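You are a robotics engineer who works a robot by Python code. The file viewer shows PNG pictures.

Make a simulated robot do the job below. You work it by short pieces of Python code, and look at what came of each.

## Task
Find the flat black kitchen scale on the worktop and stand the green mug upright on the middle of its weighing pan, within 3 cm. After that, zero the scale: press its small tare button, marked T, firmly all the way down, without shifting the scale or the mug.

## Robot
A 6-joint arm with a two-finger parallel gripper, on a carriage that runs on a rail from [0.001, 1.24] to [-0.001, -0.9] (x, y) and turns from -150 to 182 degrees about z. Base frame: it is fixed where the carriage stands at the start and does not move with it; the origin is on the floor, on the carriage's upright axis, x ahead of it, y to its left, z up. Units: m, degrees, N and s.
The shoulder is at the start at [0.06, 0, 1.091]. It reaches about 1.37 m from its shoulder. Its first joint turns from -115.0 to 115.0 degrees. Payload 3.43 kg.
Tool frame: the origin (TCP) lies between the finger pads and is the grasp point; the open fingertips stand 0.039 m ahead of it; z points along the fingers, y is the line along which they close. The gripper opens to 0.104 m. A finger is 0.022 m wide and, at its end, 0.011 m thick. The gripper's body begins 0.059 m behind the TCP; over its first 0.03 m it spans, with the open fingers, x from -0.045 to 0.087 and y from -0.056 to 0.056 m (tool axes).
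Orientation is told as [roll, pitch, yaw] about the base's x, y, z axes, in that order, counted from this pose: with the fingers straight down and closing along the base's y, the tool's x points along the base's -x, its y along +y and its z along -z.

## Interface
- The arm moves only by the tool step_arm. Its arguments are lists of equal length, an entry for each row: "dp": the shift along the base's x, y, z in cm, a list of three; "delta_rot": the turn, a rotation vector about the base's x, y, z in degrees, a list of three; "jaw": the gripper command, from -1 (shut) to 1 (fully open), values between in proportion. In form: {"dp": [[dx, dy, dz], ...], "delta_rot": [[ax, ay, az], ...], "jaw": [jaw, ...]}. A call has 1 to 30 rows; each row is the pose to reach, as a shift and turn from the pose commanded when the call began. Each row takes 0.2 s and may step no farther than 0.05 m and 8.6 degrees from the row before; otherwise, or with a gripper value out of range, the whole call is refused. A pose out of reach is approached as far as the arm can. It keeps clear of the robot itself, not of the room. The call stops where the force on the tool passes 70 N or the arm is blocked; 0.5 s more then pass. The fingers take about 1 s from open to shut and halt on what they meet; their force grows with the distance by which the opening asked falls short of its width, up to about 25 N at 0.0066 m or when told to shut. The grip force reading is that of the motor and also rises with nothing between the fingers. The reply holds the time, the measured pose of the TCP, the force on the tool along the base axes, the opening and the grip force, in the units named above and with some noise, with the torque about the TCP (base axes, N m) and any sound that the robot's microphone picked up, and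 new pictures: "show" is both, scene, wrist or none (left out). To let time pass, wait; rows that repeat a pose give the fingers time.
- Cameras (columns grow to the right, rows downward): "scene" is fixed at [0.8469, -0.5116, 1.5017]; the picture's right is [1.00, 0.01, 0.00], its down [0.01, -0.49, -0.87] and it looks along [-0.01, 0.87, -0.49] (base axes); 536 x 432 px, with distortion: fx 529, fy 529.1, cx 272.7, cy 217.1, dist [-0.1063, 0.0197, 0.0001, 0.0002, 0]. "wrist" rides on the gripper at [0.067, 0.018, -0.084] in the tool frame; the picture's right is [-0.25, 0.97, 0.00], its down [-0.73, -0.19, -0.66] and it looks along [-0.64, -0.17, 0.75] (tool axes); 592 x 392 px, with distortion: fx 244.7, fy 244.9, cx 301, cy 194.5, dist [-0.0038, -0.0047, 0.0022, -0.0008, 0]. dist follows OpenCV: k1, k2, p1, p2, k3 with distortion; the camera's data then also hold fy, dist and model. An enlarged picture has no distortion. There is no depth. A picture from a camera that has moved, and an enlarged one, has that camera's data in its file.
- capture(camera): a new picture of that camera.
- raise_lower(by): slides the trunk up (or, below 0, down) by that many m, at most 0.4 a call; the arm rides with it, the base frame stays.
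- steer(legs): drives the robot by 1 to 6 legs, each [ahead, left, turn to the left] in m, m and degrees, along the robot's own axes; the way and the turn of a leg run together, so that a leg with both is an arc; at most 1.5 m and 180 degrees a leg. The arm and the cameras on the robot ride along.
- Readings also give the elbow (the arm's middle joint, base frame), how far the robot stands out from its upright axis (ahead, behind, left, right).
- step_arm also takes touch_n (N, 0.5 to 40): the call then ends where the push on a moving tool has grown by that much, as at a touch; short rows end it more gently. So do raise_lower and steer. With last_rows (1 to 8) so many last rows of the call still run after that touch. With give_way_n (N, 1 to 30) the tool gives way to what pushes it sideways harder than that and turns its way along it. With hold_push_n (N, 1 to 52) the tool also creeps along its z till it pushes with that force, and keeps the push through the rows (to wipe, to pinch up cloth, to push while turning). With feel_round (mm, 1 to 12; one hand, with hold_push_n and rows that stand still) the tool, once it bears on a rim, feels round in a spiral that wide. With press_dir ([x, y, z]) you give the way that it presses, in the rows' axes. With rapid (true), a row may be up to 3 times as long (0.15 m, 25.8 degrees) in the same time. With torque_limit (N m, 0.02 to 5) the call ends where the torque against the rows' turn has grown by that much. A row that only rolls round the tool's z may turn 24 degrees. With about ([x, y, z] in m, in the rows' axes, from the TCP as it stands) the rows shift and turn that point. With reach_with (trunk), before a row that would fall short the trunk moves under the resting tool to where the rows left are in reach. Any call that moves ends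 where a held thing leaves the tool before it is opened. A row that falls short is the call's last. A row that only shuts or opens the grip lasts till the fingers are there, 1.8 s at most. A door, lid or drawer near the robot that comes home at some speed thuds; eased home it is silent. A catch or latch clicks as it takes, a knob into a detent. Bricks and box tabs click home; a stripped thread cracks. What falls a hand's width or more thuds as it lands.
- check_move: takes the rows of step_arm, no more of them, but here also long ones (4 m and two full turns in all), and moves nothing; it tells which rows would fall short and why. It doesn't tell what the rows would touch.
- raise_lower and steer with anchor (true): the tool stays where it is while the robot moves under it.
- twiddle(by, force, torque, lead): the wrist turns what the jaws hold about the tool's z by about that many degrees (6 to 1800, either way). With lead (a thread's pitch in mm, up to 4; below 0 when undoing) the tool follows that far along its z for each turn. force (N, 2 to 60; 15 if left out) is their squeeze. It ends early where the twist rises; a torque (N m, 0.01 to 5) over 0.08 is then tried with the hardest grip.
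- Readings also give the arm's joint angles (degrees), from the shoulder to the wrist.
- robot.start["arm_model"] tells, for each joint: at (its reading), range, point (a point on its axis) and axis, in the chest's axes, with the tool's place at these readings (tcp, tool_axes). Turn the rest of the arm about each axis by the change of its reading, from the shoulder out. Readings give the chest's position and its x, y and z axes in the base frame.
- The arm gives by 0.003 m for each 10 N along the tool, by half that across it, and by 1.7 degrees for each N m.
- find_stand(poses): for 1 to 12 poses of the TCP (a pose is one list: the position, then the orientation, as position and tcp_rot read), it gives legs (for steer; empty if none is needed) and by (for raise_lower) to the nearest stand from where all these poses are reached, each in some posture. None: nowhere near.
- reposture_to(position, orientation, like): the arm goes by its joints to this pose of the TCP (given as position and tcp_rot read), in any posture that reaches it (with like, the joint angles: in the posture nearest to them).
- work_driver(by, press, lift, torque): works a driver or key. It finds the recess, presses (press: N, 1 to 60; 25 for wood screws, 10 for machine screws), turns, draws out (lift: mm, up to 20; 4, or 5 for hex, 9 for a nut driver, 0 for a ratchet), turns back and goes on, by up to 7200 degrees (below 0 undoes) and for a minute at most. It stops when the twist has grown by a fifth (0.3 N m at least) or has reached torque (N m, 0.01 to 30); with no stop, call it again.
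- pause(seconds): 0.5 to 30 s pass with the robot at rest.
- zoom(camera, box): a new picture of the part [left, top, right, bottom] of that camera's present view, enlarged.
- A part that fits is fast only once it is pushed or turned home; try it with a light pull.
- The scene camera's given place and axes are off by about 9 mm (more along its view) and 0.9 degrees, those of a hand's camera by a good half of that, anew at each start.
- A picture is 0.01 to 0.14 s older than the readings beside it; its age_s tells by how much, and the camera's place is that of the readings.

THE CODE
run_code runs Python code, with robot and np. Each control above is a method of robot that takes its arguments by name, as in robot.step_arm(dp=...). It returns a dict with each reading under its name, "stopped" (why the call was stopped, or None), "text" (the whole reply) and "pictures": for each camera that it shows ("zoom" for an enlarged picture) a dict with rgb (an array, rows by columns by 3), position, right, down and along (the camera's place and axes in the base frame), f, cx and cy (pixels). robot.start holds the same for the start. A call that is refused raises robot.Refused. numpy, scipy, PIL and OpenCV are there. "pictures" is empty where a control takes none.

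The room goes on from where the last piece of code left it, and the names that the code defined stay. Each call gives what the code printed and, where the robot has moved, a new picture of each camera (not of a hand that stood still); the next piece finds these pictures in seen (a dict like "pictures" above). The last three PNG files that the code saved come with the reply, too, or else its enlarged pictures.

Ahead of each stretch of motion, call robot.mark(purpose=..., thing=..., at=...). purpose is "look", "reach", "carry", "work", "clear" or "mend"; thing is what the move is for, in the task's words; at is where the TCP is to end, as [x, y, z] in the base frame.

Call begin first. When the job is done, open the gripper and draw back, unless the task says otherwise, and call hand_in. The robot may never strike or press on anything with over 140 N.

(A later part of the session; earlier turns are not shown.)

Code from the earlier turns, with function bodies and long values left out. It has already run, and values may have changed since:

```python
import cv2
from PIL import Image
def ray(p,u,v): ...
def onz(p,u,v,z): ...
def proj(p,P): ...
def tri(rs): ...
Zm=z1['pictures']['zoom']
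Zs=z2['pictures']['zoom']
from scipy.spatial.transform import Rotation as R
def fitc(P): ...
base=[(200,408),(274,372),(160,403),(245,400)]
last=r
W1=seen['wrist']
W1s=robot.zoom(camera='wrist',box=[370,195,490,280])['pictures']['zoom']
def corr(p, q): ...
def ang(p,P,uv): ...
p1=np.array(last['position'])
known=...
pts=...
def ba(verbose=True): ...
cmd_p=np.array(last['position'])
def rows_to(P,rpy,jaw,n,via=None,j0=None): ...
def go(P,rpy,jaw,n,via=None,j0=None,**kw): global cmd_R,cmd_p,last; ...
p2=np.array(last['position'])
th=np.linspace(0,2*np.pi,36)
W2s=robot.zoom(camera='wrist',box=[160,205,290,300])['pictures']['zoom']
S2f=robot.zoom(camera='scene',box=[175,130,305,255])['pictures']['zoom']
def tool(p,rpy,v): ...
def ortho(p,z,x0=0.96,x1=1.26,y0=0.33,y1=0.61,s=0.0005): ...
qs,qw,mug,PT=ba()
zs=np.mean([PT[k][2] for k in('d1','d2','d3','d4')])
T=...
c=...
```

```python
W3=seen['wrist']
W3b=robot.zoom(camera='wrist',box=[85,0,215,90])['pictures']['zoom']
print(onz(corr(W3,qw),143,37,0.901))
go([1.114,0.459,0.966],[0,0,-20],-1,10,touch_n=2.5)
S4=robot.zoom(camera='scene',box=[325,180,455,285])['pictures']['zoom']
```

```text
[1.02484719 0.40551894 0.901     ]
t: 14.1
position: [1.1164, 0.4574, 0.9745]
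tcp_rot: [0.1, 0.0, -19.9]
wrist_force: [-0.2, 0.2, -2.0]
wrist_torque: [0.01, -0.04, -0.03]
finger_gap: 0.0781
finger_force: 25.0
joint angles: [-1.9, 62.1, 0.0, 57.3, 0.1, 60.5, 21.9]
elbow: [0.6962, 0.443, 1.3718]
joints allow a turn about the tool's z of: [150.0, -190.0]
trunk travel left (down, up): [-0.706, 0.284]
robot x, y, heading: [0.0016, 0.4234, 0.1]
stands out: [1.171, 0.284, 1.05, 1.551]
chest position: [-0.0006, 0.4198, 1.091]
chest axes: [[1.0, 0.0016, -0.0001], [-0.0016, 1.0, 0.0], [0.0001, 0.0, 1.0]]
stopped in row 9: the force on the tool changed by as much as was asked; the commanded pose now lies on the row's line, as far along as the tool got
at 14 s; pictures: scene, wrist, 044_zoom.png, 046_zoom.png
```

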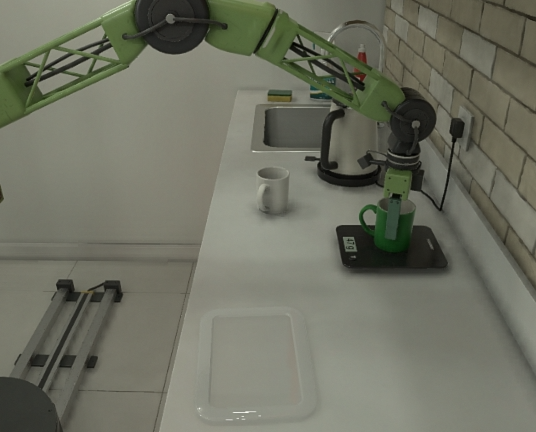

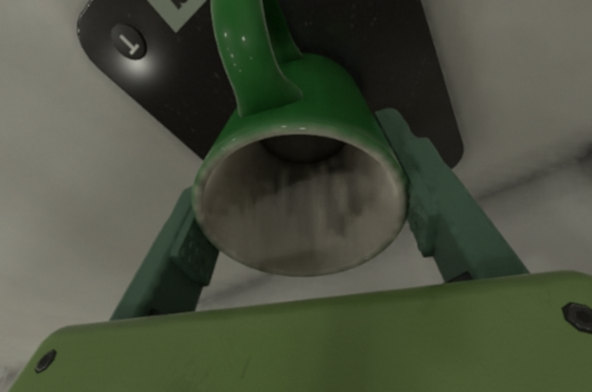

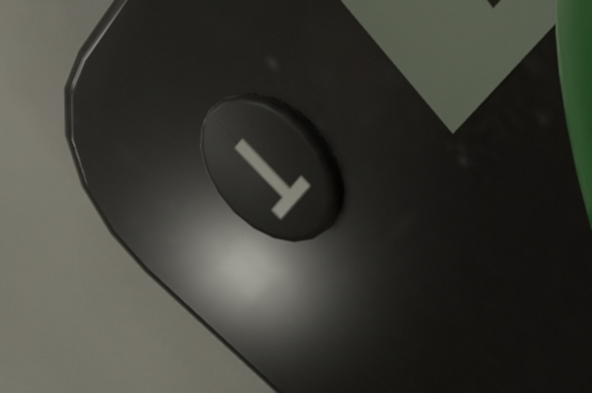

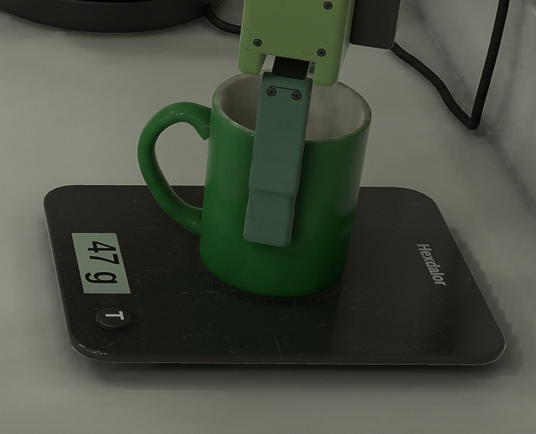

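```python
W4=seen['wrist'];p4=np.array(last['position'])
pts['T'].append(('w',W3b,(268,169)));pts['d2'].append(('w',W3b,(453,133.5)))
qs,qw,mug,PT=ba()
for L in (0.039,0.045,0.05):
    print(L,proj(corr(S4,qs),[tool(p4,last['tcp_rot'],[s*0.011,-0.05,L]) for s in(1,-1)]).round(0).tolist())
edge=[(201,140),(250,97),(335,195),(295,240),(225,207),(305,130),(211,108),(326,229)]
for z in (0.9,0.902,0.904): print(z,fitc([onz(corr(W3b,qw),*q,z) for q in edge]))
```

```text
rms 0.4081810088377916 max 1.6222339596245174
scene [ 0.23  0.51 -0.24] [ 0.0114 -0.0019  0.0084] wrist [-0.36 -0.41 -0.11] [-0.0016 -0.001   0.0007]
mug [0.7733 0.4964 0.9755 0.0397] [0.0011 0.001  0.0014 0.0002]
l1 [0.7692 0.0243 0.8889] [0.0018 0.0017 0.0028]
l2 [0.7554 0.2259 0.8915] [0.0018 0.0017 0.0028]
l3 [0.8882 0.233  0.8932] [0.0023 0.0019 0.003 ]
T [1.0243 0.4039 0.9004] [0.0011 0.0011 0.0022]
d1 [1.011  0.4281 0.8994] [0.0026 0.0018 0.0029]
d2 [1.0365 0.4285 0.8989] [0.001  0.0011 0.0024]
d3 [1.0109 0.4884 0.8986] [0.0025 0.0014 0.0027]
d4 [1.0352 0.4886 0.8986] [0.0026 0.0014 0.0027]
0.039 [[247.0, 250.0], [291.0, 258.0]]
0.045 [[246.0, 260.0], [290.0, 269.0]]
0.05 [[245.0, 269.0], [288.0, 277.0]]
0.9 (array([1.02448806, 0.40339496, 0.00888013]), np.float64(0.00034659368212512295))
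0.902 (array([1.02486923, 0.40448682, 0.00877683]), np.float64(0.0003425620273125613))
0.904 (array([1.02525039, 0.40557869, 0.00867354]), np.float64(0.00033853037247127266))
at 14 s; pictures: none, as the robot has not moved
```

```python
def totool(P,p,rpy): return R.from_euler('xyz',rpy,degrees=True).inv().apply(np.array(P)-p)*[-1,1,-1]
def crop(p,b,k=6): return np.array(Image.fromarray(p['rgb']).crop(b).resize(((b[2]-b[0])*k,(b[3]-b[1])*k),Image.BICUBIC))
ims=[]
for W,p,rpy,g in ((W1,p1,[-0.1,0,0.1],0.1039),(W4,p4,last['tcp_rot'],0.0781)):
    b=(355,85,445,165);im=crop(W,b)
    for sx in(-1,1):
        for dy in (0,0.011):
            for WW,c in ((corr(W,qw),(255,0,0)),(W,(255,255,0))):
                u,v=proj(WW,tool(p,rpy,[sx*0.011,g/2+dy,0.039]))[0]
                cv2.circle(im,(int((u+.5-b[0])*6),int((v+.5-b[1])*6)),3,c,-1)
    ims.append(im)
Image.fromarray(np.hstack(ims)).save('a.png')
```

```text
at 14 s; pictures: a.png
```

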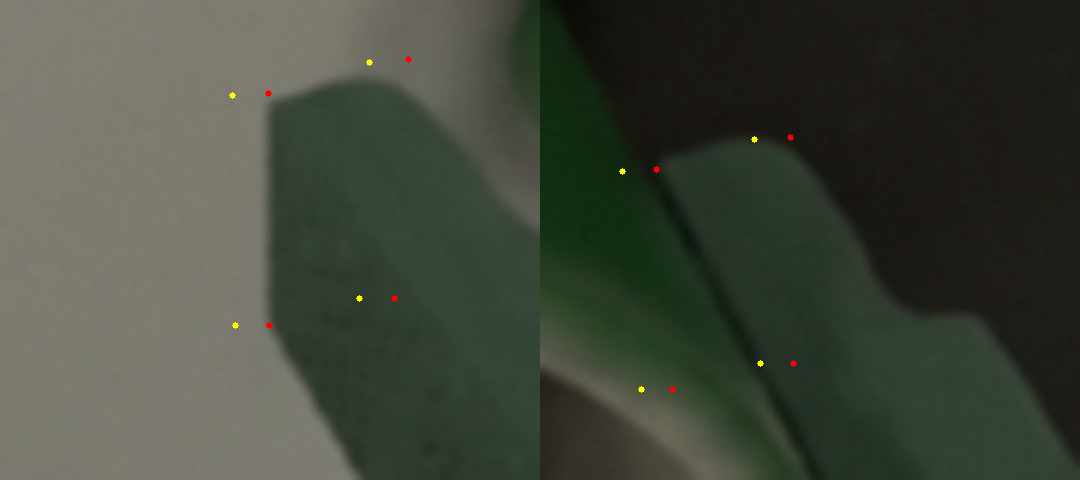

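```python
P=cmd_p+[0,0,0.085]
robot.mark(purpose='clear',thing='green mug',at=P.tolist())
rows,_=rows_to(P,[0,0,-20],1,6)
rows={'dp':[[0,0,0]]+rows['dp'],'delta_rot':[[0,0,0]]+rows['delta_rot'],'jaw':[1]+rows['jaw']}
last=robot.step_arm(**rows,show='both');print(last['text']);cmd_p=P
W5=last['pictures']['wrist'];S5=last['pictures']['scene']
Image.fromarray(W5['rgb']).save('a.png')
S5z=robot.zoom(camera='scene',box=[325,180,455,285])['pictures']['zoom'];Image.fromarray(S5z['rgb']).save('b.png')
if not last['stopped']:
    Rp=R.from_rotvec(np.radians(15)*np.array([0.4226,-0.906,0]))*R.from_euler('z',-20,degrees=True)
    B=np.array([1.0248,0.4042,0.9015])
    off=Rp.apply(np.array([0.007,-0.007,0.042])*[-1,1,-1])
    P=B-off+[0,0,0.025]
    rows,_=rows_to(P,Rp,-1,11,via=[[P[0],P[1],1.075]])
    rows['jaw']=[0.7,0.35,0,-0.35,-0.7]+[-1]*6
    print(np.round(np.array(rows['dp'])/100+cmd_p,3))
    c=robot.check_move(**rows)['text'];print(c)
    if 'every row' in c:
        robot.mark(purpose='reach',thing='tare button T',at=P.tolist())
        last=robot.step_arm(**rows);print(last['text']);cmd_p=P;cmd_R=Rp
```

```text
t: 16.3
position: [1.116, 0.4588, 1.0601]
tcp_rot: [0.1, -0.1, -19.9]
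wrist_force: [0.3, 0.3, -0.4]
wrist_torque: [0.0, 0.0, -0.01]
finger_gap: 0.1034
finger_force: 0.0
joint angles: [-2.0, 58.7, 0.0, 54.3, 0.1, 66.9, 22.0]
elbow: [0.6727, 0.4404, 1.4102]
joints allow a turn about the tool's z of: [150.0, -190.0]
trunk travel left (down, up): [-0.706, 0.284]
robot x, y, heading: [0.0016, 0.4234, 0.1]
stands out: [1.168, 0.285, 1.05, 1.551]
chest position: [-0.0009, 0.4198, 1.0911]
chest axes: [[1.0, 0.0016, 0.0001], [-0.0016, 1.0, 0.0], [-0.0001, 0.0, 1.0]]
[[1.113 0.455 1.06 ]
 [1.104 0.45  1.061]
 [1.09  0.442 1.061]
 [1.073 0.432 1.059]
 [1.056 0.422 1.052]
 [1.04  0.413 1.037]
 [1.031 0.408 1.019]
 [1.026 0.405 1.   ]
 [1.024 0.404 0.984]
 [1.024 0.404 0.974]
 [1.024 0.404 0.97 ]]
every row is in reach
t: 19.1
position: [1.0208, 0.405, 0.9691]
tcp_rot: [10.7, -10.7, -21.0]
wrist_force: [-0.5, -0.2, -0.5]
wrist_torque: [-0.01, -0.01, 0.02]
finger_gap: 0.0
finger_force: 24.4
joint angles: [2.5, 51.4, 0.0, 86.5, 14.1, 29.3, 5.9]
elbow: [0.6291, 0.3951, 1.4864]
joints allow a turn about the tool's z of: [160.0, -180.0]
trunk travel left (down, up): [-0.706, 0.284]
robot x, y, heading: [0.0016, 0.4233, 0.1]
stands out: [1.052, 0.285, 1.05, 1.551]
chest position: [-0.0007, 0.4197, 1.0911]
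chest axes: [[1.0, 0.0016, 0.0], [-0.0016, 1.0, 0.0], [0.0, 0.0, 1.0]]
at 19 s; pictures: scene, wrist, a.png, b.png
```

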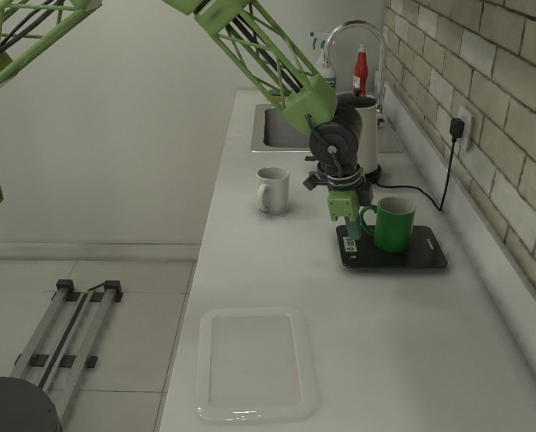

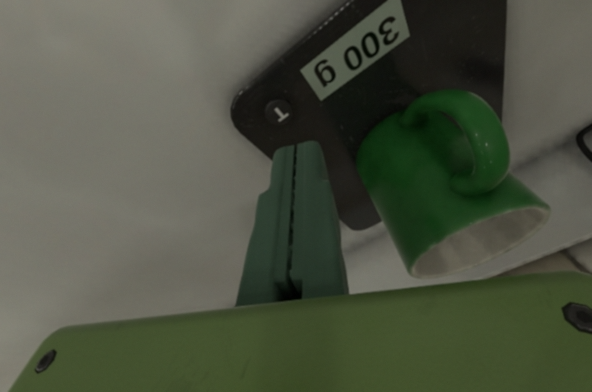

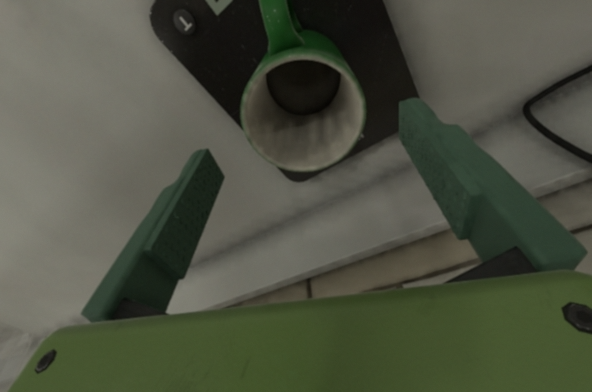

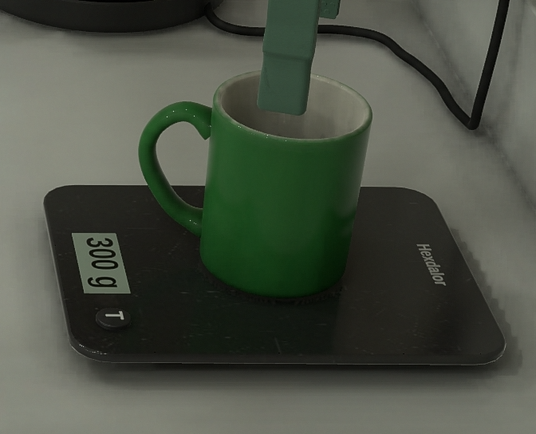

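```python
W6=seen['wrist'];p6=np.array(last['position']);r6=last['tcp_rot']
zz=robot.zoom(camera='wrist',box=[225,85,355,175]);W6b=zz['pictures']['zoom'];print(zz['text'])
S6=robot.zoom(camera='scene',box=[320,205,400,275])['pictures']['zoom']
for nm,pp in (('a',corr(W6b,qw)),('b',corr(S6,qs))):
    im=pp['rgb'].copy()
    for L,c in ((0.039,(255,0,0)),(0.045,(255,255,0))):
        for sx in(-1,1):
            for sy in(-1,0,1):
                u,v=proj(pp,tool(p6,r6,[sx*0.011,sy*0.011,L]))[0];cv2.circle(im,(int(round(u)),int(round(v))),2,c,-1)
    u,v=proj(pp,B)[0];cv2.circle(im,(int(round(u)),int(round(v))),2,(0,255,255),-1)
    Image.fromarray(im).save(nm+'.png')
print(W6b['position'],tool(p6,r6,[0.067,0.018,-0.084]))
```

```text
4.34 times; it has an f, cx and cy of its own
[0.9464 0.4359 1.0391] [0.9452008  0.43625962 1.04104857]
at 19 s; pictures: a.png, b.png
```

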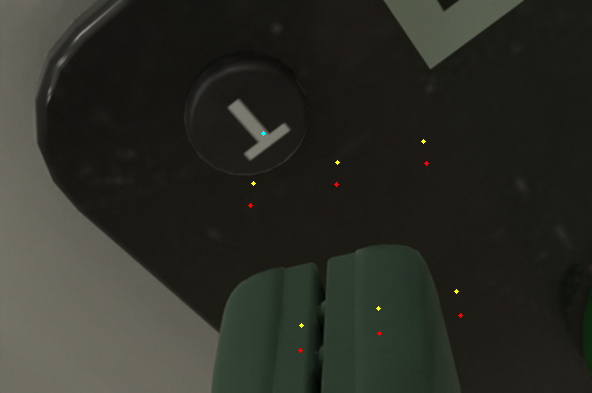

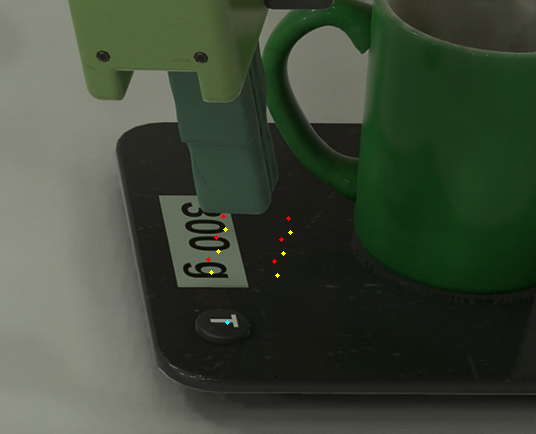

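```python
pw=p6+np.array(W6b['position'])-tool(p6,r6,[0.067,0.018,-0.084])
pp=corr(W6b,qw)
for L in (0.016,0.018,0.02,0.022,0.024):
    print(L,proj(pp,tool(pw,r6,[0.011,0,L])).round(0),proj(corr(S6,qs),[tool(pw,r6,[s*0.011,-0.009,L]) for s in(1,-1)]).round(0).tolist())
e6=[(186,120),(307,116),(246,175),(246,62),(204,160),(289,157),(203,80),(289,77)]
for z in (0.9,0.902,0.904): print(z,fitc([onz(pp,*q,z) for q in e6]))
print('pw',pw,'cmd',cmd_p)
ps=[robot.capture(camera='wrist')['pictures']['wrist']['position'] for i in range(4)];print(np.array(ps))
# clearance
mc=np.array([1.116,0.4578]);hd=np.array([np.cos(np.radians(160)),np.sin(np.radians(160))])
H=[[*(mc+hd*(0.04+0.04*np.cos(a))),0.947+0.038*np.sin(a)] for a in np.radians([0,30,45,60,75,90])]
rimP=np.c_[mc[0]+0.04*np.cos(th),mc[1]+0.04*np.sin(th),th*0+0.995]
Pf=B-Rp.apply(np.array([0.007,-0.007,0.02])*[-1,1,-1])-[0,0,0.003]
print('Pf',Pf);print(totool(H,Pf,r6).round(3));print(totool(rimP[14:28],Pf,r6).round(3))
```

```text
0.016 [[334. 281.]] [[203.0, 206.0], [269.0, 209.0]]
0.018 [[334. 271.]] [[204.0, 211.0], [270.0, 213.0]]
0.02 [[334. 262.]] [[204.0, 216.0], [271.0, 218.0]]
0.022 [[334. 253.]] [[205.0, 221.0], [272.0, 223.0]]
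0.024 [[334. 244.]] [[206.0, 225.0], [272.0, 228.0]]
0.9 (array([1.02263755, 0.40326958, 0.00877609]), np.float64(0.00013925473839438395))
0.902 (array([1.02151733, 0.40372942, 0.00864852]), np.float64(0.00013723051734947263))
0.904 (array([1.02039712, 0.40418925, 0.00852095]), np.float64(0.00013520629630048644))
pw [1.0219992  0.40464038 0.96715143] cmd [1.02361782 0.40364734 0.96963116]
[[0.9464 0.4359 1.0391]
 [0.9464 0.4359 1.0391]
 [0.9464 0.4359 1.0391]
 [0.9464 0.4359 1.0391]]
Pf [1.02877663 0.40605364 0.92038037]
[[ 0.012  0.082 -0.014]
 [ 0.003  0.086 -0.032]
 [-0.005  0.087 -0.038]
 [-0.014  0.088 -0.042]
 [-0.024  0.088 -0.044]
 [-0.034  0.088 -0.044]]
[[-0.038  0.101 -0.051]
 [-0.036  0.094 -0.052]
 [-0.037  0.087 -0.054]
 [-0.038  0.08  -0.055]
 [-0.04   0.074 -0.056]
 [-0.044  0.067 -0.056]
 [-0.049  0.062 -0.056]
 [-0.054  0.057 -0.056]
 [-0.06   0.054 -0.055]
 [-0.067  0.052 -0.055]
 [-0.074  0.05  -0.053]
 [-0.081  0.051 -0.052]
 [-0.088  0.052 -0.051]
 [-0.095  0.054 -0.049]]
at 19 s; pictures: none, as the robot has not moved
```

```python
B6=np.array([1.0218,0.4036,0.9015])
sh=B6-tool(pw,r6,[0.007,-0.0084,0.020]);print(sh)
P=cmd_p+sh+[0,0,0.006]
robot.mark(purpose='reach',thing='tare button T',at=P.tolist())
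go(P,Rp,-1,6,touch_n=4)
W7b=robot.zoom(camera='wrist',box=[225,85,355,175])['pictures']['zoom']
S7=robot.zoom(camera='scene',box=[320,205,400,275])['pictures']['zoom']
```

```text
[ 0.00417269  0.00214506 -0.04350872]
t: 21.1
position: [1.0252, 0.4069, 0.9312]
tcp_rot: [10.8, -10.7, -20.9]
wrist_force: [-0.1, 0.5, 0.1]
wrist_torque: [0.0, -0.01, 0.01]
finger_gap: 0.0
finger_force: 24.8
joint angles: [2.4, 53.8, 0.0, 86.3, 15.1, 27.1, 4.9]
elbow: [0.6447, 0.3963, 1.4617]
joints allow a turn about the tool's z of: [160.0, -170.0]
trunk travel left (down, up): [-0.706, 0.284]
robot x, y, heading: [0.0016, 0.4234, 0.1]
stands out: [1.056, 0.284, 1.05, 1.551]
chest position: [-0.0006, 0.4198, 1.0911]
chest axes: [[1.0, 0.0016, -0.0002], [-0.0016, 1.0, 0.0], [0.0002, 0.0, 1.0]]
at 21 s; pictures: scene, wrist, 060_zoom.png, 061_zoom.png
```

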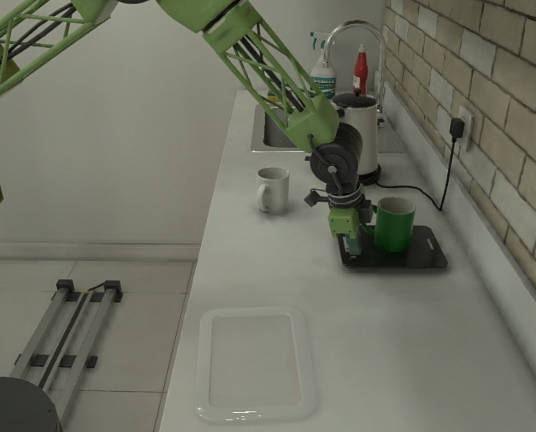

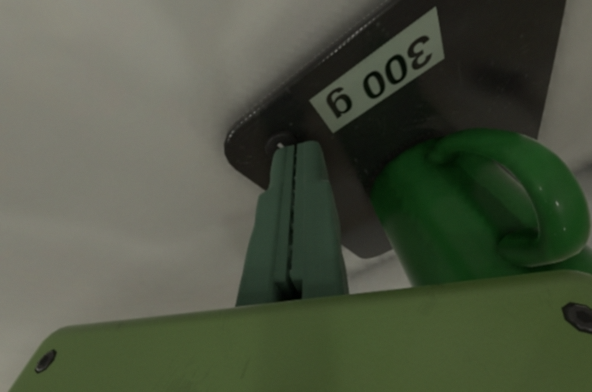

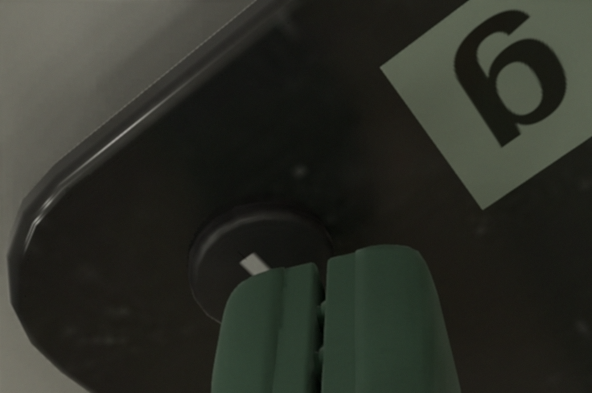

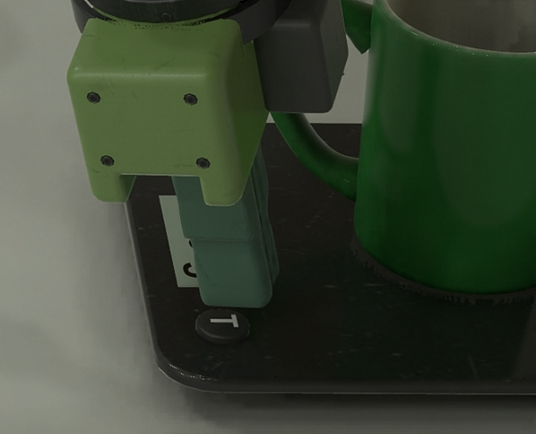

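```python
robot.mark(purpose='work',thing='tare button T',at=(cmd_p-[0,0,0.008]).tolist())
n=8
last=robot.step_arm(dp=[[0,0,0]]*n,delta_rot=[[0,0,0]]*n,jaw=[-1]*n,hold_push_n=10,press_dir=[0,0,-1]);print(last['text'])
W8b=robot.zoom(camera='wrist',box=[225,85,355,175])['pictures']['zoom']
S8=robot.zoom(camera='scene',box=[320,205,400,275])['pictures']['zoom']
```

```text
t: 22.9
position: [1.0258, 0.4079, 0.9216]
tcp_rot: [10.7, -10.7, -20.9]
wrist_force: [0.8, 0.6, 10.7]
mean force: [0.24, 0.45, 5.95]
wrist_torque: [-0.02, 0.07, -0.06]
finger_gap: 0.0
finger_force: 24.3
joint angles: [2.4, 54.4, 0.0, 86.3, 15.4, 26.4, 4.6]
elbow: [0.6493, 0.3943, 1.458]
joints allow a turn about the tool's z of: [160.0, -170.0]
trunk travel left (down, up): [-0.706, 0.284]
robot x, y, heading: [0.0016, 0.4234, 0.1]
stands out: [1.056, 0.285, 1.05, 1.551]
chest position: [0.0001, 0.4203, 1.0918]
chest axes: [[1.0, 0.0017, 0.0005], [-0.0017, 1.0, 0.0], [-0.0005, 0.0, 1.0]]
heard: click
at 23 s; pictures: scene, wrist, 064_zoom.png, 065_zoom.png
```

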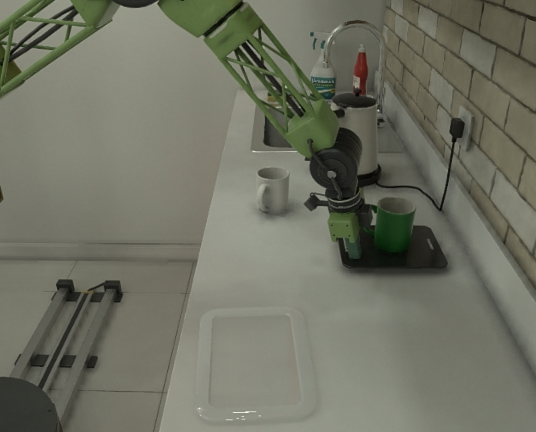

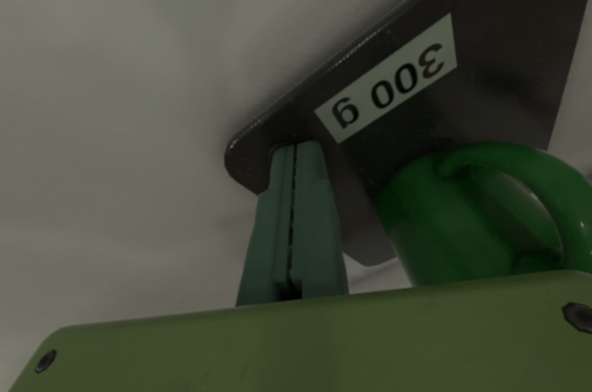

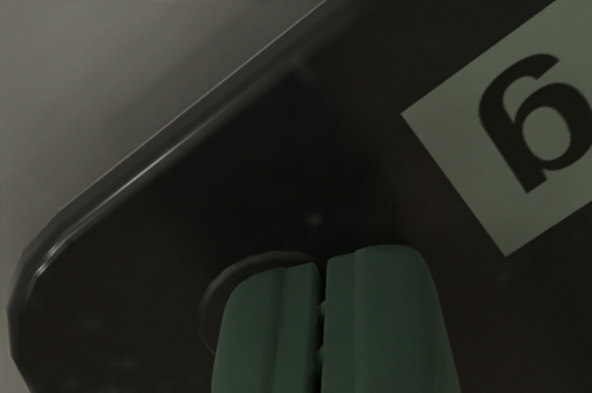

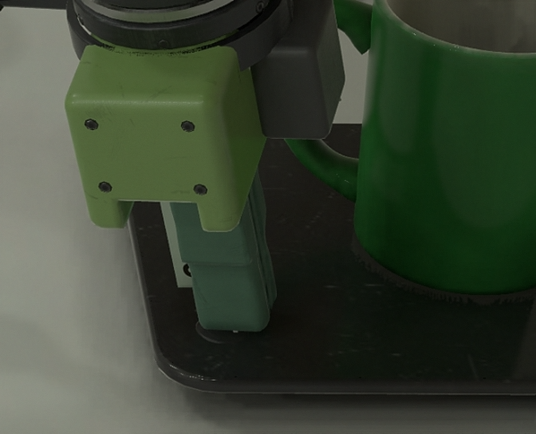

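```python
cmd_p=np.array(last['position'])
P=np.array([0.98,0.385,1.08])
robot.mark(purpose='clear',thing='tare button T',at=P.tolist())
rows,_=rows_to(P,Rp,-1,10,via=[cmd_p+[0,0,0.06]])
rows['jaw']=[-1]*5+[-0.6,-0.2,0.2,0.6,1]
last=robot.step_arm(**rows);print(last['text']);cmd_p=P
S9=robot.zoom(camera='scene',box=[325,180,455,285])['pictures']['zoom']
```

```text
t: 25.4
position: [0.9802, 0.3837, 1.0751]
tcp_rot: [10.7, -10.9, -21.0]
wrist_force: [-1.2, 0.4, 0.1]
wrist_torque: [0.0, 0.02, 0.01]
finger_gap: 0.1038
finger_force: 0.1
joint angles: [4.0, 43.0, 0.0, 90.5, 12.9, 33.8, 6.1]
elbow: [0.5654, 0.3844, 1.5652]
joints allow a turn about the tool's z of: [160.0, -180.0]
trunk travel left (down, up): [-0.706, 0.284]
robot x, y, heading: [0.0016, 0.4234, 0.1]
stands out: [1.018, 0.284, 1.05, 1.551]
chest position: [0.0007, 0.4204, 1.0911]
chest axes: [[1.0, 0.0016, -0.0001], [-0.0016, 1.0, 0.0], [0.0001, 0.0, 1.0]]
at 25 s; pictures: scene, wrist, 068_zoom.png
```

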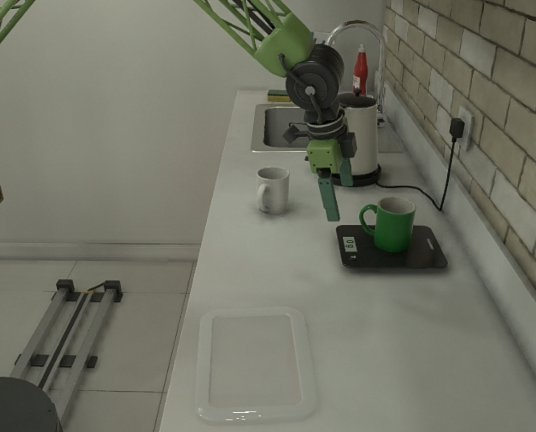

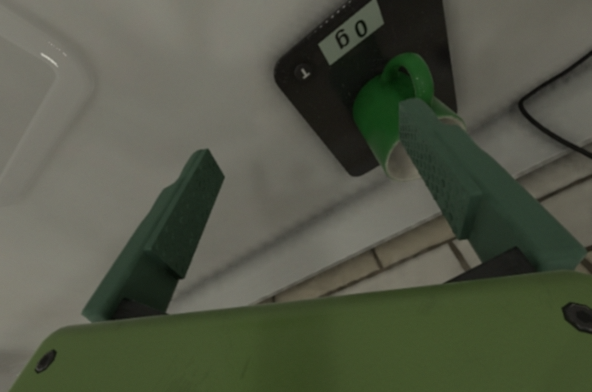

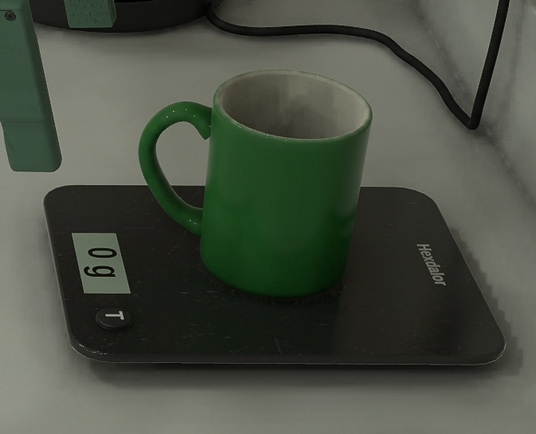

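```python
pc=corr(S9,qs)
print('rim',fitc([onz(pc,*q,0.9935) for q in [(213,100),(373,111),(293,69),(293,142),(238,77),(350,83),(236,128),(349,135)]]))
print('base',fitc([onz(pc,*q,0.901) for q in [(200,258),(225,286),(272,298),(320,291),(345,270)]]))
o0=ortho(corr(Zs,qs),0.899);o1=ortho(pc,0.899)
Image.fromarray(np.hstack([o0,o1])).save('a.png')
Image.fromarray(np.clip(np.abs(S9['rgb'].astype(int)-S5z['rgb'])*4,0,255).astype(np.uint8)).save('b.png')
```

```text
rim (array([1.11462613, 0.46168702, 0.04034   ]), np.float64(0.0024987152266706045))
base (array([1.1137086 , 0.46105138, 0.03783688]), np.float64(0.001444913466672193))
at 25 s; pictures: a.png, b.png
```

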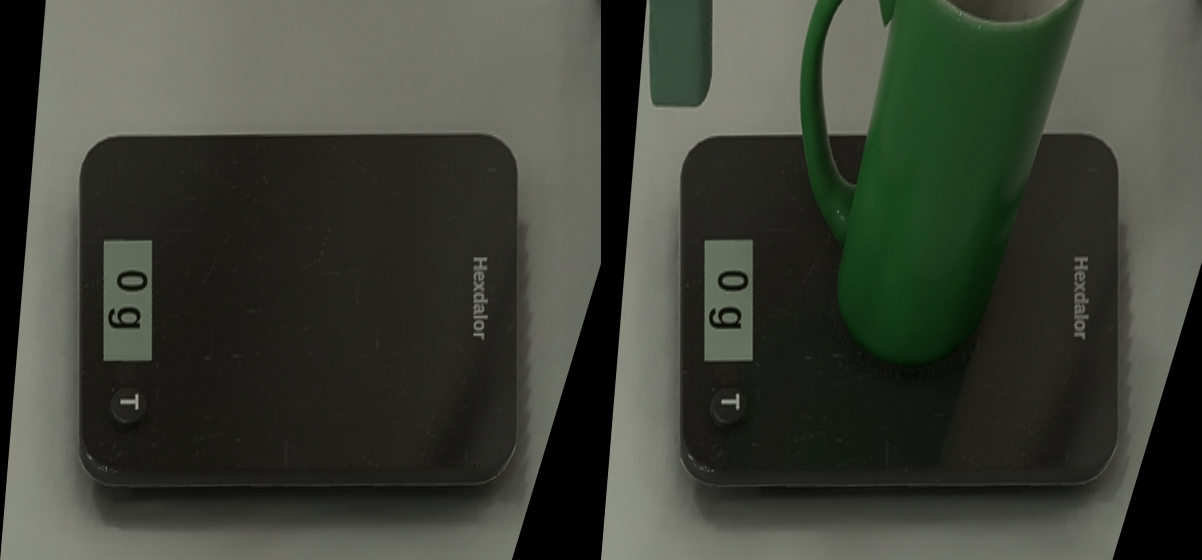

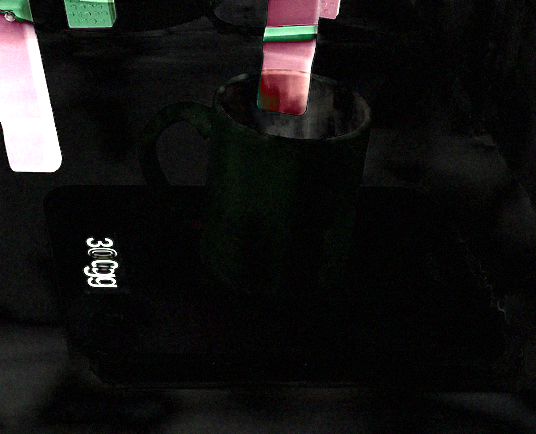

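Request:
hand_in()

```text
Handed in.
```

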